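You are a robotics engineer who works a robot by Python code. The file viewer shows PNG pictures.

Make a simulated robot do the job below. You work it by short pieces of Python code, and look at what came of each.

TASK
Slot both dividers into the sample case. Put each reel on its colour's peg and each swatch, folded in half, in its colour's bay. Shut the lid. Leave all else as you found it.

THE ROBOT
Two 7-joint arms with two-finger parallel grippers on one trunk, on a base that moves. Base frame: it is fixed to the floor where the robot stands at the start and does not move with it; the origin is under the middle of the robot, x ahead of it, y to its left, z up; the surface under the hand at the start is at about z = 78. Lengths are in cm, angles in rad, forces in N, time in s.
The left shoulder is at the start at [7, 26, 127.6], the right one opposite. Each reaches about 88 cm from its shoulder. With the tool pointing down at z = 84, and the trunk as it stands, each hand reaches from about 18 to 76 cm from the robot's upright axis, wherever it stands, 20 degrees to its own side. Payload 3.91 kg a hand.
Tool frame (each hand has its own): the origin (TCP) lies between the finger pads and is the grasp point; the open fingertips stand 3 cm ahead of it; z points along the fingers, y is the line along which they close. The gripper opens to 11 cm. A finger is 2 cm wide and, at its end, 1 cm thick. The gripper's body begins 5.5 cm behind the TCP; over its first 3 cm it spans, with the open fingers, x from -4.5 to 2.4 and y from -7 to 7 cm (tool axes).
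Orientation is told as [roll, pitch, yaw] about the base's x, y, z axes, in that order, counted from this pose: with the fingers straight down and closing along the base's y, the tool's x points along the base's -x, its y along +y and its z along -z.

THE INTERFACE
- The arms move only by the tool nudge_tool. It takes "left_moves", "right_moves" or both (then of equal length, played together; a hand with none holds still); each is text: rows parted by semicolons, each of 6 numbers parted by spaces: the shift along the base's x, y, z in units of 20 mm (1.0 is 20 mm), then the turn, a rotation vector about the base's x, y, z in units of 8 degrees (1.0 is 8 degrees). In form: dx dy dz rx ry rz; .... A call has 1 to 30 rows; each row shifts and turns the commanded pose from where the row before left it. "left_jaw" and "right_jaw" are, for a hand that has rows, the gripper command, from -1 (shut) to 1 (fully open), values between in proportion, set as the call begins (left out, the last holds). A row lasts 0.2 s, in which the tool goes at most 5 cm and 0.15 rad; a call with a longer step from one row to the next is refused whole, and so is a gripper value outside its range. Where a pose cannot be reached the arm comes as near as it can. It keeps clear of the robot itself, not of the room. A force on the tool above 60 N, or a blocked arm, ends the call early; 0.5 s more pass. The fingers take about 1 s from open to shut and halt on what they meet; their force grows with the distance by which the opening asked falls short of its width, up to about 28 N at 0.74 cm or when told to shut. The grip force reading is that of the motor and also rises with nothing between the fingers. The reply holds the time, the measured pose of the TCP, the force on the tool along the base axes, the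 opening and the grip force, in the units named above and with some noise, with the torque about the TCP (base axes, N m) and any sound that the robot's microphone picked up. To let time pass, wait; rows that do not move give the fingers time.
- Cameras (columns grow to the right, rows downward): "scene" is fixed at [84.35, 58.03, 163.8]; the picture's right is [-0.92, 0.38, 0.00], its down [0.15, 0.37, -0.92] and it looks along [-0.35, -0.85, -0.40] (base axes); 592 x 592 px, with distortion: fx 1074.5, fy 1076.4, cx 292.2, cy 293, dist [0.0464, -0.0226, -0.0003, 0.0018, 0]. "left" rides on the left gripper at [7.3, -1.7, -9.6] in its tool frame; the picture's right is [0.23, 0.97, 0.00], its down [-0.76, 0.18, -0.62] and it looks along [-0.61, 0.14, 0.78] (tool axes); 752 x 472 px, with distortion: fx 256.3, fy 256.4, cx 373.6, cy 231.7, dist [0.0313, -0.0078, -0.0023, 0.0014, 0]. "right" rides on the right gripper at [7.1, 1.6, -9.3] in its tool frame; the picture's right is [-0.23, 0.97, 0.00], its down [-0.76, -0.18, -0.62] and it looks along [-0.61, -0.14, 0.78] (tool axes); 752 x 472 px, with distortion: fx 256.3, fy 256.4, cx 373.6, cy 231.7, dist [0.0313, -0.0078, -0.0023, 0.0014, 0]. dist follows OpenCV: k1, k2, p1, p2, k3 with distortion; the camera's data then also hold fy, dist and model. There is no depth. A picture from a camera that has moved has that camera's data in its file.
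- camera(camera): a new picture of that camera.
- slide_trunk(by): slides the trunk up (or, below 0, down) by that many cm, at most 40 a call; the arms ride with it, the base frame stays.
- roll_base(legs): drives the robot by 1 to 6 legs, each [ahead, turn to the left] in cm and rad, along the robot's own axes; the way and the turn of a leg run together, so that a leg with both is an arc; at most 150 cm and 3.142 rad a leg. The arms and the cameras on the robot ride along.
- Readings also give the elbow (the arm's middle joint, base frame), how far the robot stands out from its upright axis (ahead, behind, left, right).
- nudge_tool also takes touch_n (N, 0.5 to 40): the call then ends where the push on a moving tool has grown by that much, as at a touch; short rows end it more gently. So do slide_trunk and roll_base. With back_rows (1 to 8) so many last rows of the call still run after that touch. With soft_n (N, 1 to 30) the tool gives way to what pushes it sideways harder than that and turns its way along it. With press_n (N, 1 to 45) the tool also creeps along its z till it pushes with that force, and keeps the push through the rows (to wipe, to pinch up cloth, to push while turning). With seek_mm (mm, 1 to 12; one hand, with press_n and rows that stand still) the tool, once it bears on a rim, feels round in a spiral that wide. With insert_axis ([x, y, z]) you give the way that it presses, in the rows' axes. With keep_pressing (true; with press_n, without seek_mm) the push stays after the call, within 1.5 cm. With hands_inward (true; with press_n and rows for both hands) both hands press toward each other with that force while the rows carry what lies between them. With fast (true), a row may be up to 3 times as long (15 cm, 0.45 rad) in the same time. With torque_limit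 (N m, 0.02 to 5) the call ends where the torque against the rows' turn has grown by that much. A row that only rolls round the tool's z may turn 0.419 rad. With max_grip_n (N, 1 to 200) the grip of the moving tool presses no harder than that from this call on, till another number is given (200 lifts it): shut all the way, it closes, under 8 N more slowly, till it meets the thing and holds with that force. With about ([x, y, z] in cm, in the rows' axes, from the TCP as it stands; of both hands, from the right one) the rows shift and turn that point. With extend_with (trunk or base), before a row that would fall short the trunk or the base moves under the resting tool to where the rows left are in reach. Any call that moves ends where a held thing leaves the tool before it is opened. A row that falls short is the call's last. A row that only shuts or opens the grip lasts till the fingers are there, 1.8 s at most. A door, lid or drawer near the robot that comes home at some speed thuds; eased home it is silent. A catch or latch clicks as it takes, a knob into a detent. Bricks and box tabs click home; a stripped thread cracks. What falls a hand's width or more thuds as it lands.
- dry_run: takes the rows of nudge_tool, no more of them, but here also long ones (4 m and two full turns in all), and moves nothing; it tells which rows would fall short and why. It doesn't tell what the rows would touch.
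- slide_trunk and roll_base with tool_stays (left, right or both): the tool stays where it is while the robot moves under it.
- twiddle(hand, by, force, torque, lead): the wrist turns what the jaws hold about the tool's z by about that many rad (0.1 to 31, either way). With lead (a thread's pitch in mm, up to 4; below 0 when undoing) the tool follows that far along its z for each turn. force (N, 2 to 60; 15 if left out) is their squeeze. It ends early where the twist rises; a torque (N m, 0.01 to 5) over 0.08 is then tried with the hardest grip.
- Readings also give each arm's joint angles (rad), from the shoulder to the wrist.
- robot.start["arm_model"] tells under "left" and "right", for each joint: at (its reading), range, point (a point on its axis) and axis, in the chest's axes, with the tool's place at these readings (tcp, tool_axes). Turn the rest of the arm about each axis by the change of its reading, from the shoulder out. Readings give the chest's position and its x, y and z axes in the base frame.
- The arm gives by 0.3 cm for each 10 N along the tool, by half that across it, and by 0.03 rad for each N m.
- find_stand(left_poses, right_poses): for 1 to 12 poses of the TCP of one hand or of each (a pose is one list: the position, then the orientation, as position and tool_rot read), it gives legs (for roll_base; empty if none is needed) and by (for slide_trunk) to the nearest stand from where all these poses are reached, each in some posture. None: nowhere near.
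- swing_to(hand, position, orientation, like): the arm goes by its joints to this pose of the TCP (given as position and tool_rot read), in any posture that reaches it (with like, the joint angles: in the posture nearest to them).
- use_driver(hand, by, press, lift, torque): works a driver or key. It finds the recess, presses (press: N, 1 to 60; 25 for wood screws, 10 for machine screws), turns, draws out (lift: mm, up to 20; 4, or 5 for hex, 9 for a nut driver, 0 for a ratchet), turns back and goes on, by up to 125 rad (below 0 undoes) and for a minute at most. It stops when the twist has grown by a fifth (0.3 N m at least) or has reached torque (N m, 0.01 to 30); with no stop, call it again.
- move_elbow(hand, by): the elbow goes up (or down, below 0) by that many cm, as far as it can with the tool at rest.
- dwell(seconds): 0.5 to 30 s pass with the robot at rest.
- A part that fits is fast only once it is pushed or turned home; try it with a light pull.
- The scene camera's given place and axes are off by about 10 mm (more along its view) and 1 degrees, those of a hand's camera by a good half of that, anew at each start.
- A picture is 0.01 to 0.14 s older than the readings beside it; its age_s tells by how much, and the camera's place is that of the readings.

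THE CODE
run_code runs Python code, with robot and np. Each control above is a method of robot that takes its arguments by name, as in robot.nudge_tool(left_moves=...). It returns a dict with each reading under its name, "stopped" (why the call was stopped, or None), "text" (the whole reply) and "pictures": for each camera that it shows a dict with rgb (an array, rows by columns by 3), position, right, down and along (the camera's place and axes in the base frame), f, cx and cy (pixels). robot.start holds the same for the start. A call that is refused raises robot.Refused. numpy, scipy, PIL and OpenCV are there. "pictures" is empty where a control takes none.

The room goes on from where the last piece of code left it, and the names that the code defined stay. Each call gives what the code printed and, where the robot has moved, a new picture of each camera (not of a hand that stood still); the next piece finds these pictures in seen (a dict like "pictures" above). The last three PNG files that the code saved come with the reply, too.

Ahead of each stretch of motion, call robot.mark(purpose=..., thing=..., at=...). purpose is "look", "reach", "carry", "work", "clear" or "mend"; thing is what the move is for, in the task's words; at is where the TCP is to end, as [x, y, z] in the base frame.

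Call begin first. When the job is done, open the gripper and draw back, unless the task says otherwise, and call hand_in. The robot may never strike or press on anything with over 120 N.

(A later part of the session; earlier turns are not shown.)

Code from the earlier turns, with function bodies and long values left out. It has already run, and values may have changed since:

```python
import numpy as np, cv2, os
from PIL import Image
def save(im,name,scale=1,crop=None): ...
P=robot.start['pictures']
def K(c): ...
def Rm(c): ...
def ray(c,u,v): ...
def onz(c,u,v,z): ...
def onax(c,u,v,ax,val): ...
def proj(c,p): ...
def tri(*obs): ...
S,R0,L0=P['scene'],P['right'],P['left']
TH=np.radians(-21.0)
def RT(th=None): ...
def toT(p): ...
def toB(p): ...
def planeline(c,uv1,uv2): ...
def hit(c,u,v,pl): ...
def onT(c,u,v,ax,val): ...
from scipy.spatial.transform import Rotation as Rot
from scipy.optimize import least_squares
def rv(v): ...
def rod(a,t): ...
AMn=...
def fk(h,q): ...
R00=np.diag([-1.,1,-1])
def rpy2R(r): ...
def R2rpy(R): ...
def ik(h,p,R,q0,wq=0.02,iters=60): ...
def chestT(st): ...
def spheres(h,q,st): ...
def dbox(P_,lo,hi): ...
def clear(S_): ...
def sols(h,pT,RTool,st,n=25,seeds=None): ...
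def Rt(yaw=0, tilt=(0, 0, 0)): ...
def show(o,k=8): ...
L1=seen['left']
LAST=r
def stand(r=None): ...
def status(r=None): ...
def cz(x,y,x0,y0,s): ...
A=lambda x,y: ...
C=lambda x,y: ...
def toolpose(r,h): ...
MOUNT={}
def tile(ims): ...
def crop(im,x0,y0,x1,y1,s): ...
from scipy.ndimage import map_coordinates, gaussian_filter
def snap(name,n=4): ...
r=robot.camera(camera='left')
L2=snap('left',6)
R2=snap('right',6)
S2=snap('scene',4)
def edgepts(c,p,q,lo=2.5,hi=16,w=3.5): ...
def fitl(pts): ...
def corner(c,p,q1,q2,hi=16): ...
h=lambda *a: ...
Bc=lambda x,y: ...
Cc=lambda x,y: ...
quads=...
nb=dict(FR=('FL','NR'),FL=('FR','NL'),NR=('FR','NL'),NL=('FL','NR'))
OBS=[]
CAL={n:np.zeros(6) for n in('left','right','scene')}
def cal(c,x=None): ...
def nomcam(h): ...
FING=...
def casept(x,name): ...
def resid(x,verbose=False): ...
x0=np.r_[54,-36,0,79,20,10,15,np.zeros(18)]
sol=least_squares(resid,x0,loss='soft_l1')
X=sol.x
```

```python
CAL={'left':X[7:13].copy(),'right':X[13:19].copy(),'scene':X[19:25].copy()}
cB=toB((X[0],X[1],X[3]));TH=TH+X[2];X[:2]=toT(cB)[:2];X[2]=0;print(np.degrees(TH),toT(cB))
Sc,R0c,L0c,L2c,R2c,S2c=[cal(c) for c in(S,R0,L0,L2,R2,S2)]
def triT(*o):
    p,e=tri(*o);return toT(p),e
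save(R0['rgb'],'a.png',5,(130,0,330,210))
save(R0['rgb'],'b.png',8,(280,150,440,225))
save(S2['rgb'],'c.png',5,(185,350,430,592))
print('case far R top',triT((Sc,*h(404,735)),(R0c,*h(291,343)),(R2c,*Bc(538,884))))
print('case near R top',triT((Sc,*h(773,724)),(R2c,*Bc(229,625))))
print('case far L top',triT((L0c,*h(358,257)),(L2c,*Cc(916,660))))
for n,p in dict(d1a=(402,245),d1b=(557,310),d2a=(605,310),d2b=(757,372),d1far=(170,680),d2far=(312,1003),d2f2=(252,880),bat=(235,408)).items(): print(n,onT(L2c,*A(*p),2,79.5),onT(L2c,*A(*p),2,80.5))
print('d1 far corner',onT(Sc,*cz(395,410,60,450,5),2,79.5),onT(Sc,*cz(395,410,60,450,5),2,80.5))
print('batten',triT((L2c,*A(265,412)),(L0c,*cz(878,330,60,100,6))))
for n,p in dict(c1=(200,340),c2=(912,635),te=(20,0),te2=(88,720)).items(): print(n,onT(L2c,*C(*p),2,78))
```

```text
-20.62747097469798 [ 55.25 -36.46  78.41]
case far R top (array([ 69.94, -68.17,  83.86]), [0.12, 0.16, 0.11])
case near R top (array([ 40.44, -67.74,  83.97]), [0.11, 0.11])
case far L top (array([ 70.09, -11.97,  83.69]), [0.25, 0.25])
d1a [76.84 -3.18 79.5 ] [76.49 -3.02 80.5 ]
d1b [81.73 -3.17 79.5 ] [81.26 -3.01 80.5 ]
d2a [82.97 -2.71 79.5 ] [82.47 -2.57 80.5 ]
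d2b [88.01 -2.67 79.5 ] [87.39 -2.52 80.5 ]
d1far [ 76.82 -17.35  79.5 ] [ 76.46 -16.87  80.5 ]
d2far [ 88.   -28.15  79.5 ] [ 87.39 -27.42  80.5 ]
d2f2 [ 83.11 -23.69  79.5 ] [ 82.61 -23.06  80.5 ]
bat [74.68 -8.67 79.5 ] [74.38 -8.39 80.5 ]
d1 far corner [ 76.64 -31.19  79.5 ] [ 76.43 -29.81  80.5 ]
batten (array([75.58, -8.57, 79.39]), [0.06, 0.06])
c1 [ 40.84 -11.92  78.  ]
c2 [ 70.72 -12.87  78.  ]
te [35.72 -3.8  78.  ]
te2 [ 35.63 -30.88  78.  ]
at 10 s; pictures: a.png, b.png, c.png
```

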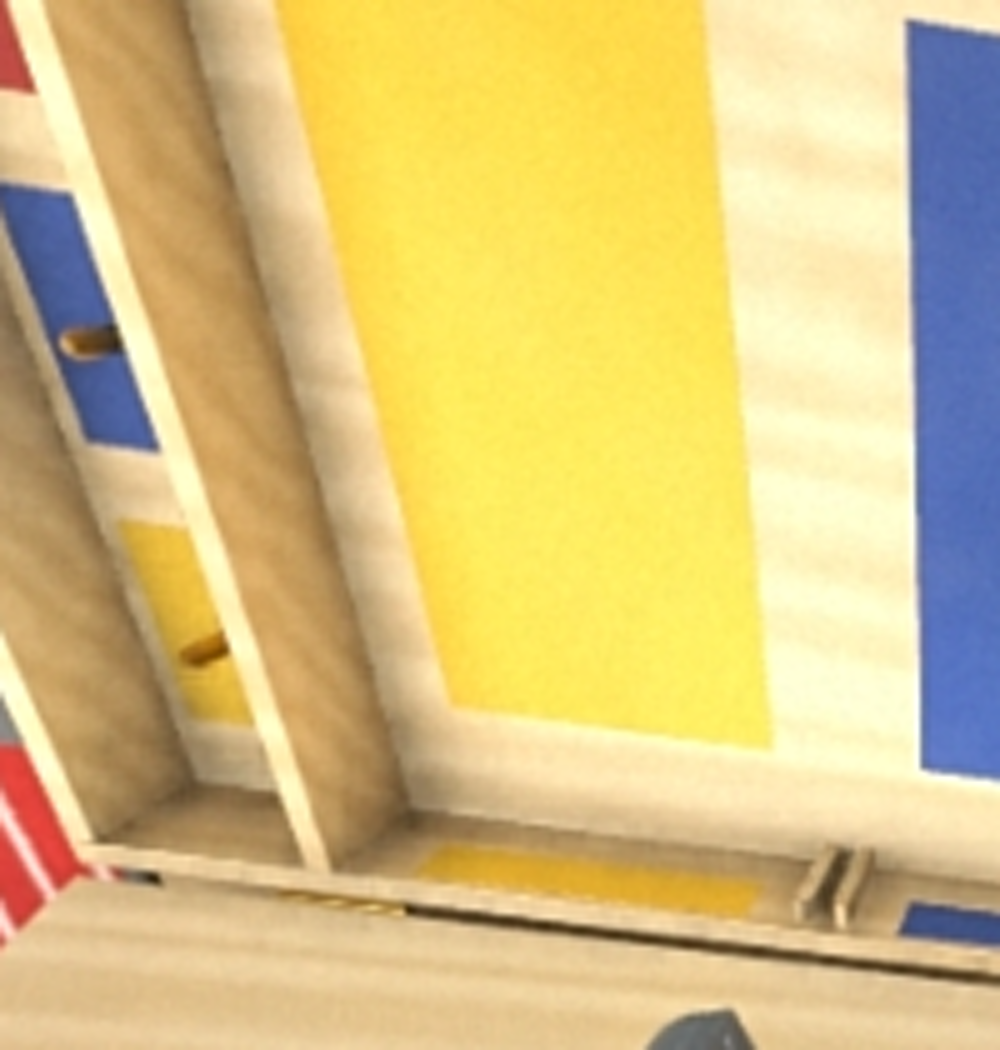

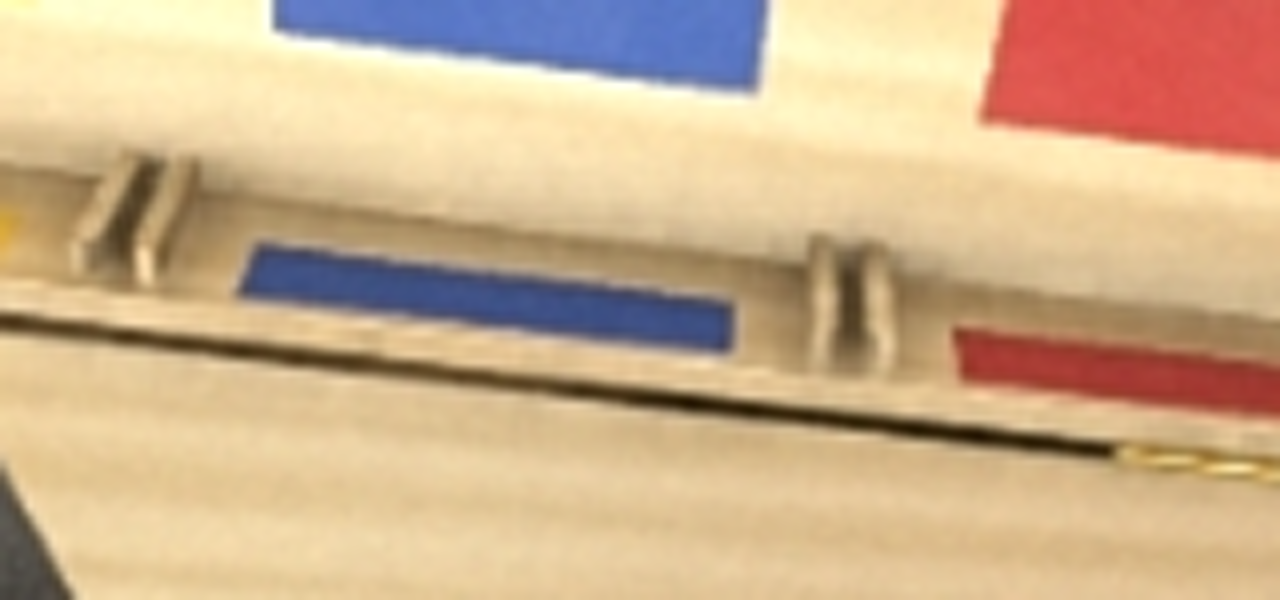

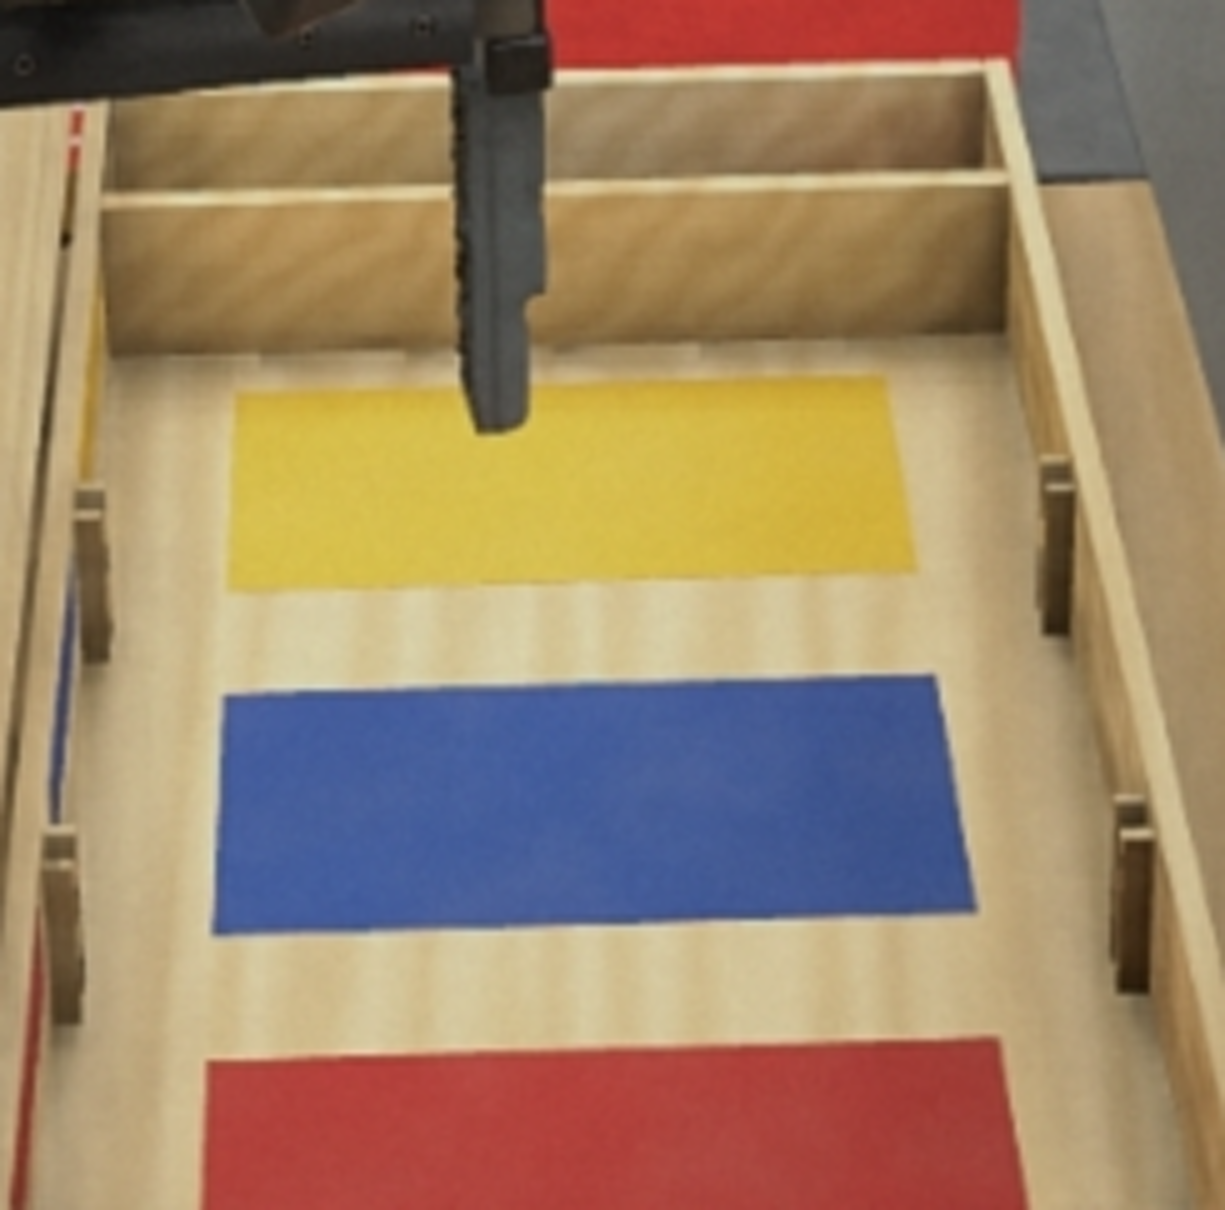

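```python
L1c=cal(L1)
for uv in [(862,93),(770,0),(690,365),(590,520)]: print('table L',onT(L0c,uv[0]/2,uv[1]/2,2,77.7))
print('table far corner',onT(L2c,680,19,2,77.7),onT(L2c,452,283,2,77.7))
for uv in [(107,173),(120,385),(185,1000),(215,1180)]: print('unit S',onT(Sc,uv[0]/2,uv[1]/2,1,19.5))
for uv in [(1225,425),(1504,655)]: print('unit R',onT(R0c,uv[0]/2,uv[1]/2,1,19))
print('unit L1',onT(L1c,327,174,2,0))
pl=planeline(R0c,(0,790/2),(228/2,803/2))
print('wall shelf',toT(hit(Sc,254/2,452/2,pl)),toT(hit(Sc,331/2,203/2,pl)))
pl=planeline(R0c,(0,762/2),(250/2,772/2))
print('lid top',toT(hit(Sc,207/2,745/2,pl)),toT(hit(Sc,310/2,387/2,pl)),triT((Sc,*h(215,745)),(L0c,*h(5,532))))
print('knob',onT(Sc,*h(262,553),1,-37),onT(Sc,*h(252,540),1,-37),onT(Sc,*h(268,478),1,-43))
for uv in [(737,438),(822,772),(942,1180),(180,790),(172,470)]: print('table S',onT(Sc,uv[0]/2,uv[1]/2,2,77.7))
Ax=lambda x,y:cz(x,y,130,0,5)
print('peg blue',triT((R0c,*Ax(72,343)),(R2c,*Bc(432,688))),'yellow',triT((R0c,*Ax(190,655)),(R2c,*Bc(515,758))))
for n,p in dict(r=(316,586),b=(403,661),y=(484,731)).items(): print(n,onT(R2c,*Bc(*p),2,78.4))
Sx=lambda x,y:cz(x,y,185,350,5)
for p in [(90,487),(90,513),(62,831),(62,862),(1056,461),(1060,486),(1131,801),(1137,833)]: print('guide',onT(Sc,*Sx(*p),2,83.3))
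for p in [(95,662),(66,1023),(1056,634),(1132,992),(110,357),(1006,331)]: print('foot',onT(Sc,*Sx(*p),2,78.4))
Bx=lambda x,y:cz(x,y,280,150,8)
for p in [(130,158),(185,160),(822,243),(872,248)]: print('foot',onT(R0c,*Bx(*p),2,78.4))
for p in [(80,258),(147,265),(820,350),(886,356)]: print('top',onT(R0c,*Bx(*p),2,83.3))
```

```text
table L [35.62 18.68 77.7 ]
table L [35.23  8.79 77.7 ]
table L [65.93 19.03 77.7 ]
table L [96.2  19.26 77.7 ]
table far corner [100.15  18.52  77.7 ] [100.66 -39.15  77.7 ]
unit S [ 71.56  19.5  149.17]
unit S [ 71.87  19.5  142.47]
unit S [ 71.91  19.5  119.34]
unit S [ 71.51  19.5  111.33]
unit R [70.15 19.   78.25]
unit R [ 70.71  19.   103.85]
unit L1 [73.   21.19  0.  ]
wall shelf [ 77.86 -52.4  113.79] [  78.06 -121.46  113.84]
lid top [ 76.05 -13.34 112.26] [ 75.35 -66.64 113.54] (array([ 75.42, -11.85, 113.2 ]), [0.12, 0.12])
knob [ 75.77 -37.   112.91] [ 76.31 -37.   113.78] [ 75.84 -43.   115.51]
table S [  35.36 -151.67   77.7 ]
table S [ 35.94 -71.08  77.7 ]
table S [ 35.38 -20.01  77.7 ]
table S [ 88.78 -71.07  77.7 ]
table S [ 100.29 -145.7    77.7 ]
peg blue (array([ 55.24, -64.41,  80.97]), [0.01, 0.01]) yellow (array([ 63.62, -64.35,  80.96]), [0.0, 0.0])
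r [ 47.33 -64.45  78.4 ]
b [ 55.53 -64.44  78.4 ]
y [ 63.98 -64.43  78.4 ]
guide [ 68.83 -45.08  83.3 ]
guide [ 68.76 -43.73  83.3 ]
guide [ 68.77 -28.88  83.3 ]
guide [ 68.7  -27.57  83.3 ]
guide [ 41.66 -45.01  83.3 ]
guide [ 41.7 -43.7  83.3]
guide [ 41.68 -28.81  83.3 ]
guide [ 41.71 -27.46  83.3 ]
foot [ 68.86 -43.74  78.4 ]
foot [ 68.85 -27.56  78.4 ]
foot [ 41.7  -43.74  78.4 ]
foot [ 41.69 -27.52  78.4 ]
foot [ 69.17 -60.47  78.4 ]
foot [ 41.28 -60.52  78.4 ]
foot [ 68.72 -45.29  78.4 ]
foot [ 68.59 -44.02  78.4 ]
foot [ 68.7  -28.94  78.4 ]
foot [ 68.67 -27.73  78.4 ]
top [ 68.73 -45.18  83.3 ]
top [ 68.7  -43.76  83.3 ]
top [ 68.81 -29.06  83.3 ]
top [ 68.77 -27.59  83.3 ]
at 10 s; pictures: none, as the robot has not moved
```

```python
LID=dict(a=70.2,z=84.,ang=np.radians(10.2),L=30.,b0=-68,b1=-11.8,on=True)
def clear(S_,full=False):
    P_=S_[:,:3];r=S_[:,3];o={}
    o['table']=dbox(P_,(35.4,-156,0),(100.5,18.7,77.7))
    o['case']=dbox(P_,(40.4,-68.2,77),(70,-11.9,83.9))
    o['wshelf']=dbox(P_,(77.5,-123,112),(101,-52,150))
    o['unit']=dbox(P_,(71,19,0),(101,160,149.3))
    o['wall']=np.minimum(101-P_[:,0],P_[:,1]+153)
    if LID['on']:
        s,c=np.sin(LID['ang']),np.cos(LID['ang']);da=P_[:,0]-LID['a'];dz=P_[:,2]-LID['z']
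        Q=np.c_[da*c-dz*s,P_[:,1],da*s+dz*c];o['lid']=dbox(Q,(0,LID['b0'],0),(0.8,LID['b1'],LID['L']))
    res={k:(v-r) for k,v in o.items()}
    if full: return {k:(round(float(v.min()),1),int(v.argmin())) for k,v in res.items() if v.min()<8}
    k=min(res,key=lambda k:res[k].min());return round(float(res[k].min()),1),k,int(res[k].argmin())
def family(hd,pT,RTool,st,q0,step=0.25,n=8):
    Rc,tc=chestT(st);p=Rc.T@(np.array(pT,float)-tc);R=Rc.T@RTool
    q,ok=ik(hd,p,R,q0)
    if not ok: return []
    out=[q]
    for sg in(1,-1):
        qq=q.copy();prev=None
        for i in range(n):
            P_,R_,pts,axs=fk(hd,qq);J=np.vstack([np.cross(axs,P_-pts).T/30,axs.T]);nv=np.linalg.svd(J)[2][-1]
            nv=nv*(np.sign(nv[2])*sg if prev is None else np.sign(nv@prev));prev=nv
            q2,ok=ik(hd,p,R,np.clip(qq+nv*step,AMn[hd]['rng'][:,0]+.02,AMn[hd]['rng'][:,1]-.02))
            if not ok or np.linalg.norm(q2-qq)<0.03:break
            qq=q2;out=out+[qq] if sg>0 else [qq]+out
    return out,q
status();st=stand();q=np.array(LAST['left_joint angles'])
for p in [(63.7,-2,114),(66,-3,107),(70,-3,101),(75,-4,95),(79.2,-5.7,87),(79.2,-5.7,81.6)]:
    fam,q=family('left',p,Rt(-90),st,q);print(p,'minnorm',q)
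    for f in fam[::2]+[fam[-1]]: s=spheres('left',f,st);print('     ',f,s[6,:3],clear(s,True))
```

```text
t 10.0 stopped None stand [  7.3   -6.34 -40.96 127.57]
left T [ 63.72  -2.4  114.08] z [-0. -0. -1.] y [ 0.99  0.14 -0.  ] F [-0.39  0.18  0.5 ] w 11.0 g 0.0 
    q [ 2.5   0.98 -2.36  2.22 -1.31  0.39  1.95] elb [ 61.37  21.18 144.6 ] (3.8, 'unit', 6)
right T [  4.34 -69.56 112.79] z [ 0. -0. -1.] y [0.65 0.76 0.  ] F [-0.18  0.47  0.  ] w 11.0 g 0.1 
    q [-0.37  2.13  0.28  2.06 -1.19  0.38  2.32] elb [-17.4  -61.36 145.8 ] (45.9, 'case', 17)
(63.7, -2, 114) minnorm [ 2.51  0.99 -2.37  2.23 -1.31  0.39  1.81]
      [ 2.6   0.92 -2.54  2.23 -1.18  0.4   1.81] [ 59.81  21.06 147.06] {'unit': (5.2, 6)}
      [ 2.39  1.04 -2.19  2.22 -1.43  0.38  1.8 ] [ 62.16  21.96 142.06] {'unit': (2.8, 6)}
      [ 2.39  1.04 -2.19  2.22 -1.43  0.38  1.8 ] [ 62.16  21.96 142.06] {'unit': (2.8, 6)}
(66, -3, 107) minnorm [ 2.31  0.98 -2.41  2.14 -1.2   0.22  1.75]
      [ 2.38  0.93 -2.55  2.15 -1.1   0.23  1.76] [ 62.82  18.63 143.18] {'unit': (2.2, 6), 'lid': (6.0, 17)}
      [ 2.2   1.03 -2.23  2.14 -1.32  0.2   1.74] [ 64.13  20.12 138.68] {'unit': (0.9, 6), 'lid': (6.0, 17)}
      [ 2.06  1.07 -2.02  2.13 -1.44  0.19  1.73] [ 64.75  20.53 135.99] {'unit': (0.3, 6), 'lid': (6.0, 17)}
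      [ 2.06  1.07 -2.02  2.13 -1.44  0.19  1.73] [ 64.75  20.53 135.99] {'unit': (0.3, 6), 'lid': (6.0, 17)}
(70, -3, 101) minnorm [ 2.13  0.97 -2.45  1.96 -1.09  0.14  1.61]
      [ 2.18  0.93 -2.55  1.97 -1.02  0.15  1.62] [ 64.82  17.03 139.23] {'unit': (0.5, 6), 'lid': (4.3, 17)}
      [ 2.03  1.02 -2.27  1.95 -1.21  0.11  1.58] [ 65.4   18.78 135.49] {'unit': (-0.4, 6), 'lid': (4.3, 17)}
      [ 1.79  1.08 -1.89  1.93 -1.42  0.05  1.55] [ 65.78  19.85 131.1 ] {'unit': (-0.8, 6), 'lid': (4.3, 17)}
      [ 1.76  1.09 -1.84  1.93 -1.44  0.05  1.55] [ 65.81  19.92 130.55] {'unit': (-0.8, 6), 'lid': (4.3, 17)}
(75, -4, 95) minnorm [ 1.94  0.9  -2.46  1.7  -0.96  0.16  1.46]
      [ 1.98  0.86 -2.55  1.7  -0.89  0.18  1.49] [ 66.5   13.39 135.46] {'unit': (1.2, 6), 'lid': (2.0, 13)}
      [ 1.85  0.95 -2.28  1.68 -1.08  0.11  1.42] [ 66.73  15.42 132.25] {'unit': (-0.4, 6), 'lid': (2.0, 13)}
      [ 1.64  1.01 -1.91  1.64 -1.29  0.02  1.34] [ 66.71  16.99 128.09] {'unit': (-1.3, 6), 'lid': (2.0, 13)}
      [ 1.45  1.03 -1.6   1.61 -1.45 -0.07  1.3 ] [ 66.49  17.53 124.84] {'unit': (-1.3, 6), 'lid': (2.0, 13)}
      [ 1.45  1.03 -1.6   1.61 -1.45 -0.07  1.3 ] [ 66.49  17.53 124.84] {'unit': (-1.3, 6), 'lid': (2.0, 13)}
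(79.2, -5.7, 87) minnorm [ 1.69  0.77 -2.45  1.37 -0.8   0.23  1.37]
      [ 1.73  0.74 -2.54  1.39 -0.73  0.25  1.41] [ 67.56   8.04 129.53] {'unit': (5.5, 6), 'lid': (-0.1, 12)}
      [ 1.62  0.82 -2.28  1.35 -0.92  0.17  1.29] [ 67.58  10.19 126.96] {'unit': (3.4, 6), 'lid': (-0.0, 12)}
      [ 1.45  0.87 -1.91  1.29 -1.14  0.04  1.16] [ 67.25  12.04 123.41] {'unit': (1.9, 6), 'lid': (0.5, 12)}
      [ 1.27  0.89 -1.54  1.24 -1.32 -0.11  1.05] [ 66.58  12.96 119.83] {'unit': (1.5, 6), 'lid': (1.5, 12)}
      [ 1.13  0.87 -1.25  1.19 -1.45 -0.25  0.97] [ 65.89  13.09 117.1 ] {'unit': (1.8, 6), 'lid': (1.6, 13)}
      [ 1.13  0.87 -1.25  1.19 -1.45 -0.25  0.97] [ 65.89  13.09 117.1 ] {'unit': (1.8, 6), 'lid': (1.6, 13)}
(79.2, -5.7, 81.6) minnorm [ 1.55  0.73 -2.44  1.26 -0.71  0.23  1.36]
      [ 1.59  0.7  -2.54  1.27 -0.63  0.26  1.41] [ 67.48   6.3  125.46] {'case': (5.9, 15), 'unit': (7.2, 6), 'lid': (0.1, 12)}
      [ 1.49  0.77 -2.27  1.23 -0.83  0.17  1.27] [ 67.36   8.52 123.18] {'case': (5.9, 15), 'unit': (5.1, 6), 'lid': (0.2, 12)}
      [ 1.33  0.82 -1.91  1.17 -1.04  0.04  1.11] [ 66.82  10.47 120.02] {'case': (5.9, 15), 'unit': (3.5, 6), 'lid': (0.9, 12)}
      [ 1.17  0.83 -1.53  1.11 -1.21 -0.12  0.97] [ 65.94  11.56 116.76] {'case': (5.9, 15), 'unit': (3.0, 6), 'lid': (2.0, 12)}
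      [ 1.01  0.81 -1.16  1.05 -1.36 -0.32  0.84] [ 64.79  11.87 113.52] {'case': (5.9, 15), 'unit': (3.5, 6), 'lid': (2.2, 13)}
      [ 0.93  0.78 -0.97  1.01 -1.43 -0.43  0.78] [ 64.13  11.73 111.95] {'case': (5.9, 15), 'unit': (4.0, 6), 'lid': (2.2, 13)}
at 10 s; pictures: none, as the robot has not moved
```

```python
def report(hd,poses,st,q,full=False):
    for p,R in poses:
        res=family(hd,p,R,st,q)
        if not res: print(p,'UNREACH');continue
        fam,q=res
        s=spheres(hd,q,st);print(p,'q',q,'elb',s[6,:3],clear(s,True))
        if full:
            for f in (fam[0],fam[-1]): s=spheres(hd,f,st);print('        ',f,s[6,:3],clear(s,True))
    return q
st=(7.3,-16.3,np.radians(-41),127.6);q=np.array(LAST['left_joint angles'])
T1=Rt(-90,(-15,0,0))
def hov(az): return RT(np.radians(az+90))@rv([-np.pi/2,0,0])@R00
print(hov(-90))
q=report('left',[((63.7,-12.4,114),Rt(-82)),((66,-4,108),Rt(-90,(-5,0,0))),((73,-2,100),Rt(-90,(-10,0,0))),((79.2,-4,87),T1),((79.2,-5,81.6),T1),((85.3,-5,81.6),T1),((80,-4,92),T1),((72,-1,93),Rt(-45)),((62,-2,95),Rt(0)),((48,-8,98),Rt(0,(-20,0,0))),((42,-20,99),Rt(0,(-55,0,0))),((40,-32,99),hov(-90)),((40,-35,99),hov(-110))],st,q,True)
print('right');q=np.array(LAST['right_joint angles'])
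q=report('right',[((4.3,-79.6,112.8),Rt(-41)),((30,-60,112),Rt(-30)),((50.7,-39,103),Rt(-20)),((55.25,-44.5,90),Rt(0)),((55.25,-44.5,84),Rt(0)),((55.25,-28.4,84),Rt(0))],st,q,True)
```

```text
[[-1.  0.  0.]
 [ 0.  0. -1.]
 [ 0. -1. -0.]]
(63.7, -12.4, 114) q [ 2.5   0.98 -2.36  2.22 -1.31  0.39  1.95] elb [ 61.2   11.29 144.62] {'unit': (6.5, 6)}
         [ 2.59  0.91 -2.54  2.22 -1.17  0.4   1.96] [ 59.91  10.64 147.23] {'unit': (7.9, 6)}
         [ 2.37  1.03 -2.16  2.22 -1.44  0.38  1.95] [ 62.43  11.58 141.87] {'unit': (5.3, 6)}
(66, -4, 108) q [ 2.58  1.33 -2.5   2.21 -1.41  0.21  1.52] elb [ 59.37  21.09 135.4 ] {'unit': (5.6, 6), 'lid': (6.1, 17)}
         [ 2.61  1.32 -2.55  2.21 -1.4   0.21  1.52] [ 59.29  21.05 135.81] {'unit': (5.7, 6), 'lid': (6.1, 17)}
         [ 2.54  1.35 -2.44  2.21 -1.44  0.21  1.52] [ 59.49  21.12 134.81] {'unit': (5.5, 6), 'lid': (6.1, 17)}
(73, -2, 100) q [ 2.34  1.39 -2.55  1.88 -1.17  0.12  1.17] elb [ 59.82  21.47 131.67] {'unit': (3.0, 8), 'lid': (6.9, 16)}
         [ 2.34  1.39 -2.55  1.88 -1.17  0.12  1.17] [ 59.82  21.47 131.67] {'unit': (3.0, 8), 'lid': (6.9, 16)}
         [ 1.17  1.44 -1.15  1.85 -1.45  0.03  1.11] [ 59.68  21.95 125.77] {'unit': (2.6, 8), 'lid': (6.9, 16)}
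(79.2, -4, 87) q [ 1.78  1.17 -2.54  1.49 -0.56  0.26  1.1 ] elb [ 64.54  13.75 128.44] {'unit': (2.3, 6), 'lid': (5.7, 15)}
         [ 1.78  1.17 -2.54  1.49 -0.56  0.26  1.1 ] [ 64.54  13.75 128.44] {'unit': (2.3, 6), 'lid': (5.7, 15)}
         [ 0.79  1.23 -1.    1.38 -1.18 -0.01  0.75] [ 61.49  17.25 118.26] {'unit': (2.3, 7), 'lid': (5.7, 15)}
(79.2, -5, 81.6) q [ 1.58  1.08 -2.51  1.38 -0.41  0.27  1.14] elb [ 65.63  10.69 125.23] {'case': (7.7, 15), 'unit': (3.9, 6), 'lid': (4.9, 15)}
         [ 1.59  1.08 -2.54  1.39 -0.39  0.27  1.15] [ 65.72  10.46 125.43] {'case': (7.7, 15), 'unit': (4.0, 6), 'lid': (4.9, 15)}
         [ 0.71  1.14 -0.98  1.25 -1.1  -0.04  0.67] [ 61.45  15.2  114.9 ] {'case': (7.7, 15), 'unit': (3.6, 7), 'lid': (4.9, 15)}
(85.3, -5, 81.6) q [ 1.49  0.97 -2.49  1.07 -0.38  0.5   1.13] elb [ 66.52   6.76 123.28] {'unit': (7.0, 6), 'wall': (7.7, 17), 'lid': (7.7, 12)}
         [ 1.51  0.96 -2.54  1.07 -0.34  0.5   1.16] [ 66.61   6.49 123.53] {'unit': (7.3, 6), 'wall': (7.7, 17), 'lid': (7.7, 12)}
         [ 0.92  0.98 -1.06  0.78 -1.19  0.04  0.38] [ 63.95   8.56 114.58] {'unit': (6.6, 6), 'wall': (7.7, 17)}
(80, -4, 92) q [ 1.94  1.21 -2.55  1.53 -0.72  0.29  1.07] elb [ 63.76  15.19 130.66] {'unit': (2.2, 6), 'lid': (5.7, 15)}
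         [ 1.94  1.21 -2.55  1.53 -0.72  0.29  1.07] [ 63.76  15.19 130.66] {'unit': (2.2, 6), 'lid': (5.7, 15)}
         [ 0.92  1.27 -1.    1.41 -1.29  0.01  0.78] [ 61.88  17.55 120.47] {'unit': (1.8, 7), 'lid': (5.7, 15)}
(72, -1, 93) q [ 2.03  1.27 -2.51  1.86 -1.06 -0.01  2.03] elb [ 62.67  17.2  131.14] {'unit': (2.5, 6), 'lid': (4.4, 15)}
         [ 2.05  1.26 -2.55  1.86 -1.04 -0.    2.03] [ 62.73  17.01 131.51] {'unit': (2.5, 6), 'lid': (4.4, 15)}
         [ 1.06  1.35 -1.22  1.81 -1.45 -0.14  1.94] [ 61.2   19.4  122.98] {'unit': (3.1, 7), 'lid': (4.4, 15)}
(62, -2, 95) UNREACH
(48, -8, 98) UNREACH
(42, -20, 99) UNREACH
(40, -32, 99) q [ 0.82  0.74 -2.31  2.37  1.2  -0.15  1.87] elb [ 60.51   3.39 105.96] {'case': (7.1, 17)}
         [ 0.95  0.63 -2.55  2.37  1.42 -0.14  1.86] [ 61.56  -1.46 107.01] {'case': (7.1, 17)}
         [-0.1   0.76 -0.89  2.36  0.19 -0.17  1.91] [44.85 17.63 98.35] {'case': (7.1, 17)}
(40, -35, 99) q [ 1.14  0.74 -2.41  2.21  0.88  0.02  2.28] elb [ 64.82   0.04 113.34] {'case': (7.1, 17)}
         [ 1.21  0.68 -2.55  2.2   1.01  0.01  2.29] [ 65.23  -2.63 114.42] {'case': (7.1, 17), 'lid': (7.8, 6)}
         [ 0.23  0.82 -0.97  2.22 -0.11  0.04  2.2 ] [ 52.7   13.25 101.11] {'case': (7.1, 17)}
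right
(4.3, -79.6, 112.8) q [-0.37  2.13  0.28  2.06 -1.19  0.38  2.31] elb [-17.46 -71.16 145.85] {}
         [-0.35  2.55 -0.25  2.09 -0.5   0.46  2.42] [ -8.69 -65.81 155.59] {}
         [-0.52  1.99  0.59  2.04 -1.43  0.34  2.29] [-18.67 -73.   141.14] {}
(30, -60, 112) UNREACH
(50.7, -39, 103) UNREACH
(55.25, -44.5, 90) UNREACH
(55.25, -44.5, 84) UNREACH
(55.25, -28.4, 84) UNREACH
at 10 s; pictures: none, as the robot has not moved
```

```python
from scipy.spatial.transform import Slerp
def interp(poses,dp=4.0,da=0.14):
    out=[]
    for (p0,Ra),(p1,Rb) in zip(poses[:-1],poses[1:]):
        p0=np.array(p0,float);p1=np.array(p1,float);w=Rot.from_matrix(Rb@Ra.T).as_rotvec()
        n=max(1,int(np.ceil(max(np.linalg.norm(p1-p0)/dp,np.linalg.norm(w)/da))))
        for i in range(1,n+1): out.append((p0+(p1-p0)*i/n,rv(w*i/n)@Ra))
    return out
def sim(hd,poses,st,q,verbose=True,extra=None):
    Rc,tc=chestT(st);worst={};q=np.array(q,float)
    for k in range(len(poses)-1):
        okall=True
        for p,R in interp(poses[k:k+2]):
            q,ok=ik(hd,Rc.T@(p-tc),Rc.T@R,q);okall&=ok
            s=spheres(hd,q,st)
            if extra is not None: s=np.vstack([s,np.c_[extra[:,:3]@R.T+p,extra[:,3]]])
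            for n,v in clear(s,True).items():
                if v[0]<worst.get(n,(99,))[0]:worst[n]=(*v,k)
        if verbose: print(np.array(poses[k+1][0]),'ok' if okall else 'FAIL',q,'elb',s[6,:3],clear(s,True))
    print('worst',worst);return q
DIV=np.array([[x,y,2.0,0.4] for x in np.linspace(2.5,-25.3,8) for y in(-2.2,2.2)])
st=(5,-21,np.radians(-33),114)
T1=Rt(-90,(-10,0,0))
q=sim('left',[((60.8,-9.2,100.5),Rt(-74)),((70,-4,98),Rt(-90,(-5,0,0))),((79.2,-4,87),T1),((79.2,-5,81.6),T1),((85.3,-5,81.6),T1)],st,LAST['left_joint angles'])
q=sim('left',[((79.2,-5,81.6),T1),((80,-4,91),T1),((72,-2,93),Rt(-50,(-10,0,0))),((60,-4,96),Rt(-25,(-30,0,0))),((46,-16,99),Rt(-20,(-60,0,0))),((40,-32,99),hov(-105))],st,q,extra=DIV)
for yaw in(0,180):
  for p in [(50.7,-35,103),(55.25,-44.5,84),(55.25,-28.4,84)]:
    print(yaw,p);show(sols('right',p,Rt(yaw),st,20),5)
```

```text
[70 -4 98] ok [ 2.45  1.09 -2.48  1.84 -1.3   0.36  1.21] elb [ 54.67  16.71 127.28] {'lid': (4.0, 17)}
[79.2 -4.  87. ] ok [ 2.05  1.   -2.5   1.4  -0.95  0.43  0.99] elb [ 59.14  11.75 121.89] {'unit': (7.7, 7), 'lid': (4.6, 12)}
[79.2 -5.  81.6] ok [ 1.9   0.98 -2.47  1.37 -0.83  0.39  1.03] elb [ 60.27  10.28 119.02] {'case': (7.3, 15), 'unit': (7.8, 6), 'lid': (3.9, 12)}
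[85.3 -5.  81.6] ok [ 1.78  0.83 -2.5   1.   -0.79  0.63  0.93] elb [ 62.1    4.66 117.15] {'wall': (7.7, 17), 'lid': (4.6, 12)}
worst {'lid': (3.1, 17, 0), 'unit': (7.7, 7, 1), 'case': (7.3, 15, 2), 'wall': (7.7, 17, 3)}
[80 -4 91] ok [ 2.12  0.98 -2.49  1.37 -1.04  0.48  0.96] elb [ 58.81  11.42 123.71] {'lid': (4.6, 33)}
[72 -2 93] ok [ 2.29  1.21 -2.38  1.74 -1.25  0.3   1.76] elb [ 54.84  19.05 122.34] {'unit': (7.1, 8), 'lid': (3.5, 25)}
[60 -4 96] ok [ 2.52  1.65 -2.22  2.23 -1.34  0.31  2.41] elb [ 46.74  28.16 112.51] {'lid': (0.7, 29)}
[ 46 -16  99] FAIL [-0.1   1.61 -0.17  2.49 -0.33  0.16  2.56] elb [ 48.27  27.07 114.63] {'lid': (2.8, 34)}
[ 40 -32  99] FAIL [-1.13  2.22  0.3   2.49  0.73  0.    2.53] elb [ 60.1    9.64 121.31] {}
worst {'table': (4.2, 19, 0), 'case': (6.9, 25, 0), 'unit': (6.9, 8, 1), 'lid': (-0.7, 33, 3)}
0 (50.7, -35, 103)
    [ 2.23 -0.37 -1.98  1.32 -1.05  0.75  2.76] (19.6, 'lid', 17) 0.03 elbow [ 28.95 -48.01 133.99]
    [ 2.06 -0.36 -1.72  1.2  -1.44  0.54  2.56] (19.6, 'lid', 17) 0.03 elbow [ 31.15 -49.64 129.66]
0 (55.25, -44.5, 84)
    [ 1.56 -0.3  -1.73  0.87 -1.45  0.1   2.17] (5.1, 'case', 15) 0.02 elbow [ 33.91 -54.08 113.29]
    [ 1.69 -0.31 -2.01  1.   -1.22  0.35  2.34] (5.1, 'case', 15) 0.09 elbow [ 33.88 -53.76 116.8 ]
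0 (55.25, -28.4, 84)
180 (50.7, -35, 103)
    [ 2.28 -0.38 -2.06  1.36 -0.91  0.8  -0.3 ] (13.8, 'lid', 18) 0.02 elbow [ 28.19 -47.19 135.21]
180 (55.25, -44.5, 84)
    [ 1.81 -0.35 -2.27  1.11 -0.93  0.52 -0.59] (5.1, 'case', 15) 0.05 elbow [ 33.69 -52.47 120.2 ]
180 (55.25, -28.4, 84)
at 10 s; pictures: none, as the robot has not moved
```

```python
def ch(st,p,R):
    Rc,tc=chestT(st);return Rc@np.array(p,float)+tc,Rc@R
def hov1(az): return RT(np.radians(az+90))@np.array([[1.,0,0],[0,0,-1],[0,1,0]])
for hd_,zc in((-85,127.6),(-95,127.6)):
    st=(7.3,-6.3,np.radians(hd_),zc);q0=np.array(LAST['left_joint angles'])
    p,R,_,_=fk('left',q0);ps=ch(st,p,R);print('\nstart',ps[0])
    T1=Rt(-90,(-12,0,0))
    q=sim('left',[ps,((58,-22,110),Rt(-110)),((68,-3,102),Rt(-95,(-8,0,0))),((79.2,-3,92),T1),((79.2,-5,81.6),T1),((85.3,-5,81.6),T1)],st,q0)
    q=sim('left',[((79.2,-5,81.6),T1),((80,-4,91),T1),((73,-1,93),Rt(-50,(-10,0,0))),((55,-2,96),Rt(-35,(-10,0,0))),((42,-18,99),Rt(-55,(-30,20,0))),ch(st,(34,-2,-27),hov(-75))],st,q,extra=DIV)
```

```text
start [ 50.61 -42.72 114.09]
[ 58 -22 110] FAIL [ 2.61  1.27 -2.55  2.49 -1.45  0.3   2.22] elb [ 70.11 -16.58 137.38] {}
[ 68  -3 102] FAIL [ 1.23  2.53 -1.65  2.22 -1.06  0.11  1.09] elb [ 55.47  18.76 137.06] {'lid': (5.5, 17)}
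[79.2 -3.  92. ] ok [ 1.46  2.3  -1.97  1.66 -0.92  0.17  0.85] elb [ 61.89  14.58 129.03] {'unit': (3.9, 7), 'lid': (6.1, 15)}
[79.2 -5.  81.6] ok [ 1.73  2.2  -2.35  1.49 -0.76  0.1   0.8 ] elb [ 64.    11.44 122.13] {'case': (7.5, 15), 'unit': (4.3, 6), 'lid': (4.5, 15)}
[85.3 -5.  81.6] ok [ 1.81  2.06 -2.44  1.19 -0.77  0.28  0.73] elb [ 66.7    7.06 121.52] {'unit': (6.7, 6), 'wall': (7.7, 17), 'lid': (7.6, 12)}
worst {'unit': (3.9, 7, 2), 'lid': (3.1, 17, 1), 'case': (7.5, 15, 3), 'wall': (7.7, 17, 4)}
[80 -4 91] ok [ 1.48  2.26 -2.    1.62 -0.91  0.17  0.86] elb [ 62.84  13.53 128.32] {'unit': (3.8, 6), 'lid': (4.5, 33)}
[73 -1 93] ok [ 1.51  2.46 -1.92  1.9  -1.06  0.03  1.59] elb [ 57.39  18.8  128.12] {'unit': (4.6, 8), 'lid': (4.7, 25)}
[55 -2 96] FAIL [ 0.77  2.35 -2.34  2.49 -0.   -0.28  1.94] elb [ 60.7   10.39 143.85] {'unit': (7.4, 6), 'lid': (0.2, 32)}
[ 42 -18  99] FAIL [ 1.41  2.2  -2.55  2.49 -0.2  -0.04  1.83] elb [ 63.57  12.63 128.31] {'unit': (3.8, 6)}
[  8.27 -40.34 100.6 ] FAIL [ 0.44  0.65 -1.27  2.24 -0.02 -0.15  2.18] elb [ 55.46 -23.59  99.04] {}
worst {'table': (4.2, 19, 0), 'case': (6.9, 25, 0), 'unit': (3.8, 6, 0), 'lid': (0.2, 32, 2)}

start [ 43.62 -49.69 114.09]
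[ 58 -22 110] FAIL [ 2.4   1.34 -2.55  2.49 -1.45  0.18  2.36] elb [ 68.21 -27.45 133.41] {}
[ 68  -3 102] FAIL [ 0.66  2.54 -2.18  2.14 -0.13  0.23  1.04] elb [ 57.7    2.07 150.04] {'lid': (5.5, 17)}
[79.2 -3.  92. ] ok [ 1.01  2.28 -2.38  1.62 -0.11  0.41  1.12] elb [ 64.52   2.31 137.95] {'lid': (6.1, 15)}
[79.2 -5.  81.6] ok [ 1.5   2.26 -2.54  1.43 -0.38  0.3   0.93] elb [ 64.79   4.64 126.7 ] {'case': (7.5, 15), 'lid': (4.5, 15)}
[85.3 -5.  81.6] ok [ 1.65  2.19 -2.55  1.11 -0.54  0.46  0.81] elb [ 66.06   1.99 123.36] {'wall': (7.7, 17), 'lid': (6.0, 10)}
worst {'lid': (-1.2, 17, 1), 'case': (7.5, 15, 3), 'wall': (7.7, 17, 4)}
[80 -4 91] ok [ 1.29  2.39 -2.2   1.55 -0.58  0.35  0.9 ] elb [ 62.49   7.3  133.02] {'lid': (4.5, 33)}
[73 -1 93] ok [ 1.2   2.54 -2.2   1.83 -0.55  0.22  1.61] elb [ 58.41  10.78 136.84] {'lid': (4.7, 25)}
[55 -2 96] FAIL [ 0.87  2.55 -2.55  2.42 -0.01 -0.17  1.86] elb [ 57.41   7.24 145.2 ] {'lid': (0.2, 32)}
[ 42 -18  99] FAIL [ 1.16  2.44 -2.55  2.49 -0.05  0.1   1.65] elb [ 60.55   8.65 136.43] {}
[  2.34 -40.   100.6 ] FAIL [ 2.95  2.55 -2.55  2.49 -1.32  0.54  2.61] elb [ 55.52 -14.17  97.33] {'case': (7.4, 6)}
worst {'table': (4.2, 19, 0), 'case': (6.9, 25, 0), 'lid': (0.2, 32, 2), 'unit': (7.7, 6, 4)}
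at 10 s; pictures: none, as the robot has not moved
```

```python
for st in((-0.3,0.2,np.radians(-80),120),(-0.3,0.2,np.radians(-72),120),(2,-14,np.radians(-50),120)):
    q0=np.array(LAST['left_joint angles'])
    p,R,_,_=fk('left',q0);ps=ch(st,p,R);print('\nstart',ps[0])
    T1=Rt(-90,(-10,0,0))
    q=sim('left',[ps,((60,-22,104),Rt(-100)),((69,-2,100),Rt(-90,(-8,0,0))),((79.2,-3,92),T1),((79.2,-5,81.6),T1),((85.3,-5,81.6),T1)],st,q0)
    q=sim('left',[((79.2,-5,81.6),T1),((80,-4,91),T1),((73,-1,92),Rt(-50,(-10,0,0))),((60,-1,93),Rt(-22,(-5,0,0))),((50,-12,94),Rt(-50,(-10,0,0))),((42,-30,97),Rt(-70,(-20,30,0))),ch(st,(38,-4,-22),hov(-75))],st,q,extra=DIV)
```

```text
start [ 46.01 -32.31 106.49]
[ 60 -22 104] FAIL [ 2.56  1.27 -2.55  2.03 -1.45  0.23  1.86] elb [ 63.28  -5.01 129.23] {}
[ 69  -2 100] FAIL [ 1.22  2.19 -1.28  1.94 -1.37  0.24  1.21] elb [ 55.5   21.27 127.44] {'unit': (7.0, 8), 'lid': (6.6, 17)}
[79.2 -3.  92. ] ok [ 1.24  1.97 -1.55  1.43 -1.16  0.27  0.92] elb [ 60.19  15.03 123.92] {'unit': (4.9, 7), 'lid': (5.8, 15)}
[79.2 -5.  81.6] ok [ 1.34  1.83 -1.98  1.36 -0.81  0.28  1.01] elb [ 62.14  11.11 120.33] {'case': (7.3, 15), 'unit': (5.9, 6), 'lid': (4.2, 15)}
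[85.3 -5.  81.6] ok [ 1.3   1.67 -2.04  0.99 -0.78  0.51  0.91] elb [ 63.71   5.62 118.86] {'wall': (7.7, 17), 'lid': (5.3, 12)}
worst {'lid': (-3.3, 17, 1), 'unit': (4.9, 7, 2), 'case': (7.3, 15, 3), 'wall': (7.7, 17, 4)}
[80 -4 91] ok [ 1.37  1.92 -1.62  1.36 -1.23  0.23  0.87] elb [ 60.86  14.03 121.83] {'unit': (5.1, 7), 'lid': (4.6, 33)}
[73 -1 92] ok [ 1.53  2.12 -1.63  1.71 -1.33  0.11  1.69] elb [ 56.89  20.68 120.55] {'unit': (4.4, 8), 'lid': (4.9, 25)}
[60 -1 93] ok [ 1.54  2.24 -1.58  2.29 -1.45  0.    2.64] elb [ 54.11  23.97 120.57] {'lid': (3.1, 29)}
[ 50 -12  94] FAIL [-0.45  2.42 -0.95  2.49  0.19 -0.21  2.46] elb [ 55.3  -10.53 143.35] {'case': (7.6, 19), 'lid': (3.8, 34)}
[ 42 -30  97] FAIL [-0.47  2.25 -0.36  2.32  0.07  0.19  2.56] elb [ 58.53  -9.6  139.08] {}
[  2.36 -37.92  98.  ] FAIL [-1.13  2.55  0.48  2.45  0.66 -0.18  2.87] elb [ 51.57 -28.44 131.16] {}
worst {'table': (4.2, 19, 0), 'case': (6.9, 25, 0), 'unit': (4.2, 8, 1), 'lid': (-0.7, 34, 3)}

start [ 50.09 -25.55 106.49]
[ 60 -22 104] ok [ 2.56  1.18 -2.5   2.01 -1.45  0.3   1.77] elb [ 62.57   1.7  132.24] {'lid': (7.4, 17)}
[ 69  -2 100] FAIL [ 1.    2.   -1.07  1.95 -1.32  0.23  1.31] elb [ 57.32  22.36 128.3 ] {'unit': (5.8, 8), 'lid': (6.6, 17)}
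[79.2 -3.  92. ] ok [ 0.93  1.78 -1.23  1.44 -1.15  0.26  0.99] elb [ 61.34  16.5  123.86] {'unit': (3.4, 7), 'lid': (5.8, 15)}
[79.2 -5.  81.6] ok [ 0.87  1.63 -1.46  1.35 -0.84  0.25  1.05] elb [ 62.96  12.62 119.78] {'case': (7.3, 15), 'unit': (4.3, 6), 'lid': (4.2, 15)}
[85.3 -5.  81.6] ok [ 0.93  1.47 -1.41  0.89 -1.03  0.37  0.76] elb [ 63.93   7.56 116.21] {'unit': (7.4, 6), 'wall': (7.7, 17), 'lid': (6.2, 12)}
worst {'lid': (-2.7, 17, 1), 'unit': (3.4, 7, 2), 'case': (7.3, 15, 3), 'wall': (7.7, 17, 4)}
[80 -4 91] ok [ 0.91  1.74 -1.21  1.38 -1.16  0.26  0.97] elb [ 61.95  15.22 122.94] {'unit': (3.8, 6), 'lid': (4.6, 33)}
[73 -1 92] ok [ 1.04  1.93 -1.38  1.76 -1.07  0.19  1.85] elb [ 58.71  21.1  125.69] {'unit': (3.6, 8), 'lid': (4.9, 25)}
[60 -1 93] ok [ 1.09  2.01 -1.36  2.3  -1.18 -0.01  2.76] elb [ 56.96  23.45 126.67] {'lid': (3.1, 29)}
[ 50 -12  94] FAIL [-0.58  2.54 -0.67  2.49  0.14 -0.23  2.61] elb [ 54.15  -8.87 143.96] {'case': (7.6, 19), 'lid': (3.8, 34)}
[ 42 -30  97] FAIL [-0.7   2.43 -0.12  2.24  0.17  0.21  2.64] elb [ 56.85 -10.2  139.71] {}
[  7.64 -37.18  98.  ] FAIL [-1.13  2.55  0.48  2.45  0.66 -0.17  2.87] elb [ 55.05 -20.94 131.16] {}
worst {'table': (4.2, 19, 0), 'case': (6.9, 25, 0), 'unit': (3.4, 7, 1), 'lid': (-0.7, 34, 3)}

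start [ 58.36 -19.   106.49]
[ 60 -22 104] ok [ 2.38  0.91 -2.37  2.11 -1.23  0.34  1.77] elb [ 60.4    1.34 136.51] {'lid': (7.4, 17)}
[ 69  -2 100] FAIL [ 2.56  1.45 -2.55  1.81 -1.45  0.17  1.19] elb [ 58.63  17.17 123.77] {'unit': (6.4, 7), 'lid': (2.4, 17)}
[79.2 -3.  92. ] FAIL [ 2.28  1.39 -2.54  1.42 -1.18  0.27  0.89] elb [ 59.98  14.82 123.62] {'unit': (5.1, 7), 'lid': (5.8, 15)}
[79.2 -5.  81.6] ok [ 1.86  1.27 -2.54  1.36 -0.75  0.31  1.04] elb [ 62.12  10.33 121.2 ] {'case': (7.3, 15), 'unit': (6.4, 6), 'lid': (4.2, 15)}
[85.3 -5.  81.6] ok [ 1.7   1.12 -2.54  1.01 -0.66  0.56  1.  ] elb [ 63.67   4.85 119.86] {'wall': (7.7, 17), 'lid': (5.1, 12)}
worst {'lid': (0.2, 17, 1), 'unit': (4.9, 8, 2), 'case': (7.3, 15, 3), 'wall': (7.7, 17, 4)}
[80 -4 91] ok [ 2.2   1.34 -2.54  1.38 -1.1   0.31  0.92] elb [ 60.7   13.28 123.98] {'unit': (5.7, 7), 'lid': (4.6, 33)}
[73 -1 92] ok [ 2.42  1.63 -2.42  1.68 -1.43  0.06  1.65] elb [ 56.58  20.44 118.44] {'unit': (4.5, 8), 'lid': (4.9, 25)}
[60 -1 93] ok [ 1.45  1.73 -1.49  2.28 -1.45  0.    2.62] elb [ 53.66  23.85 120.58] {'lid': (3.1, 29)}
[ 50 -12  94] FAIL [-0.66  2.55 -0.38  2.49 -0.02 -0.18  2.47] elb [ 56.93  -4.41 142.54] {'case': (7.6, 19), 'lid': (3.8, 34)}
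[ 42 -30  97] FAIL [-0.85  2.55  0.22  2.33  0.03  0.19  2.55] elb [ 58.85  -9.03 138.69] {}
[ 23.36 -45.68  98.  ] FAIL [-1.13  2.55  0.48  2.45  0.66 -0.17  2.87] elb [ 61.24 -12.87 131.16] {}
worst {'table': (4.2, 19, 0), 'case': (6.9, 25, 0), 'unit': (4.3, 8, 1), 'lid': (-0.7, 34, 3)}
at 10 s; pictures: none, as the robot has not moved
```

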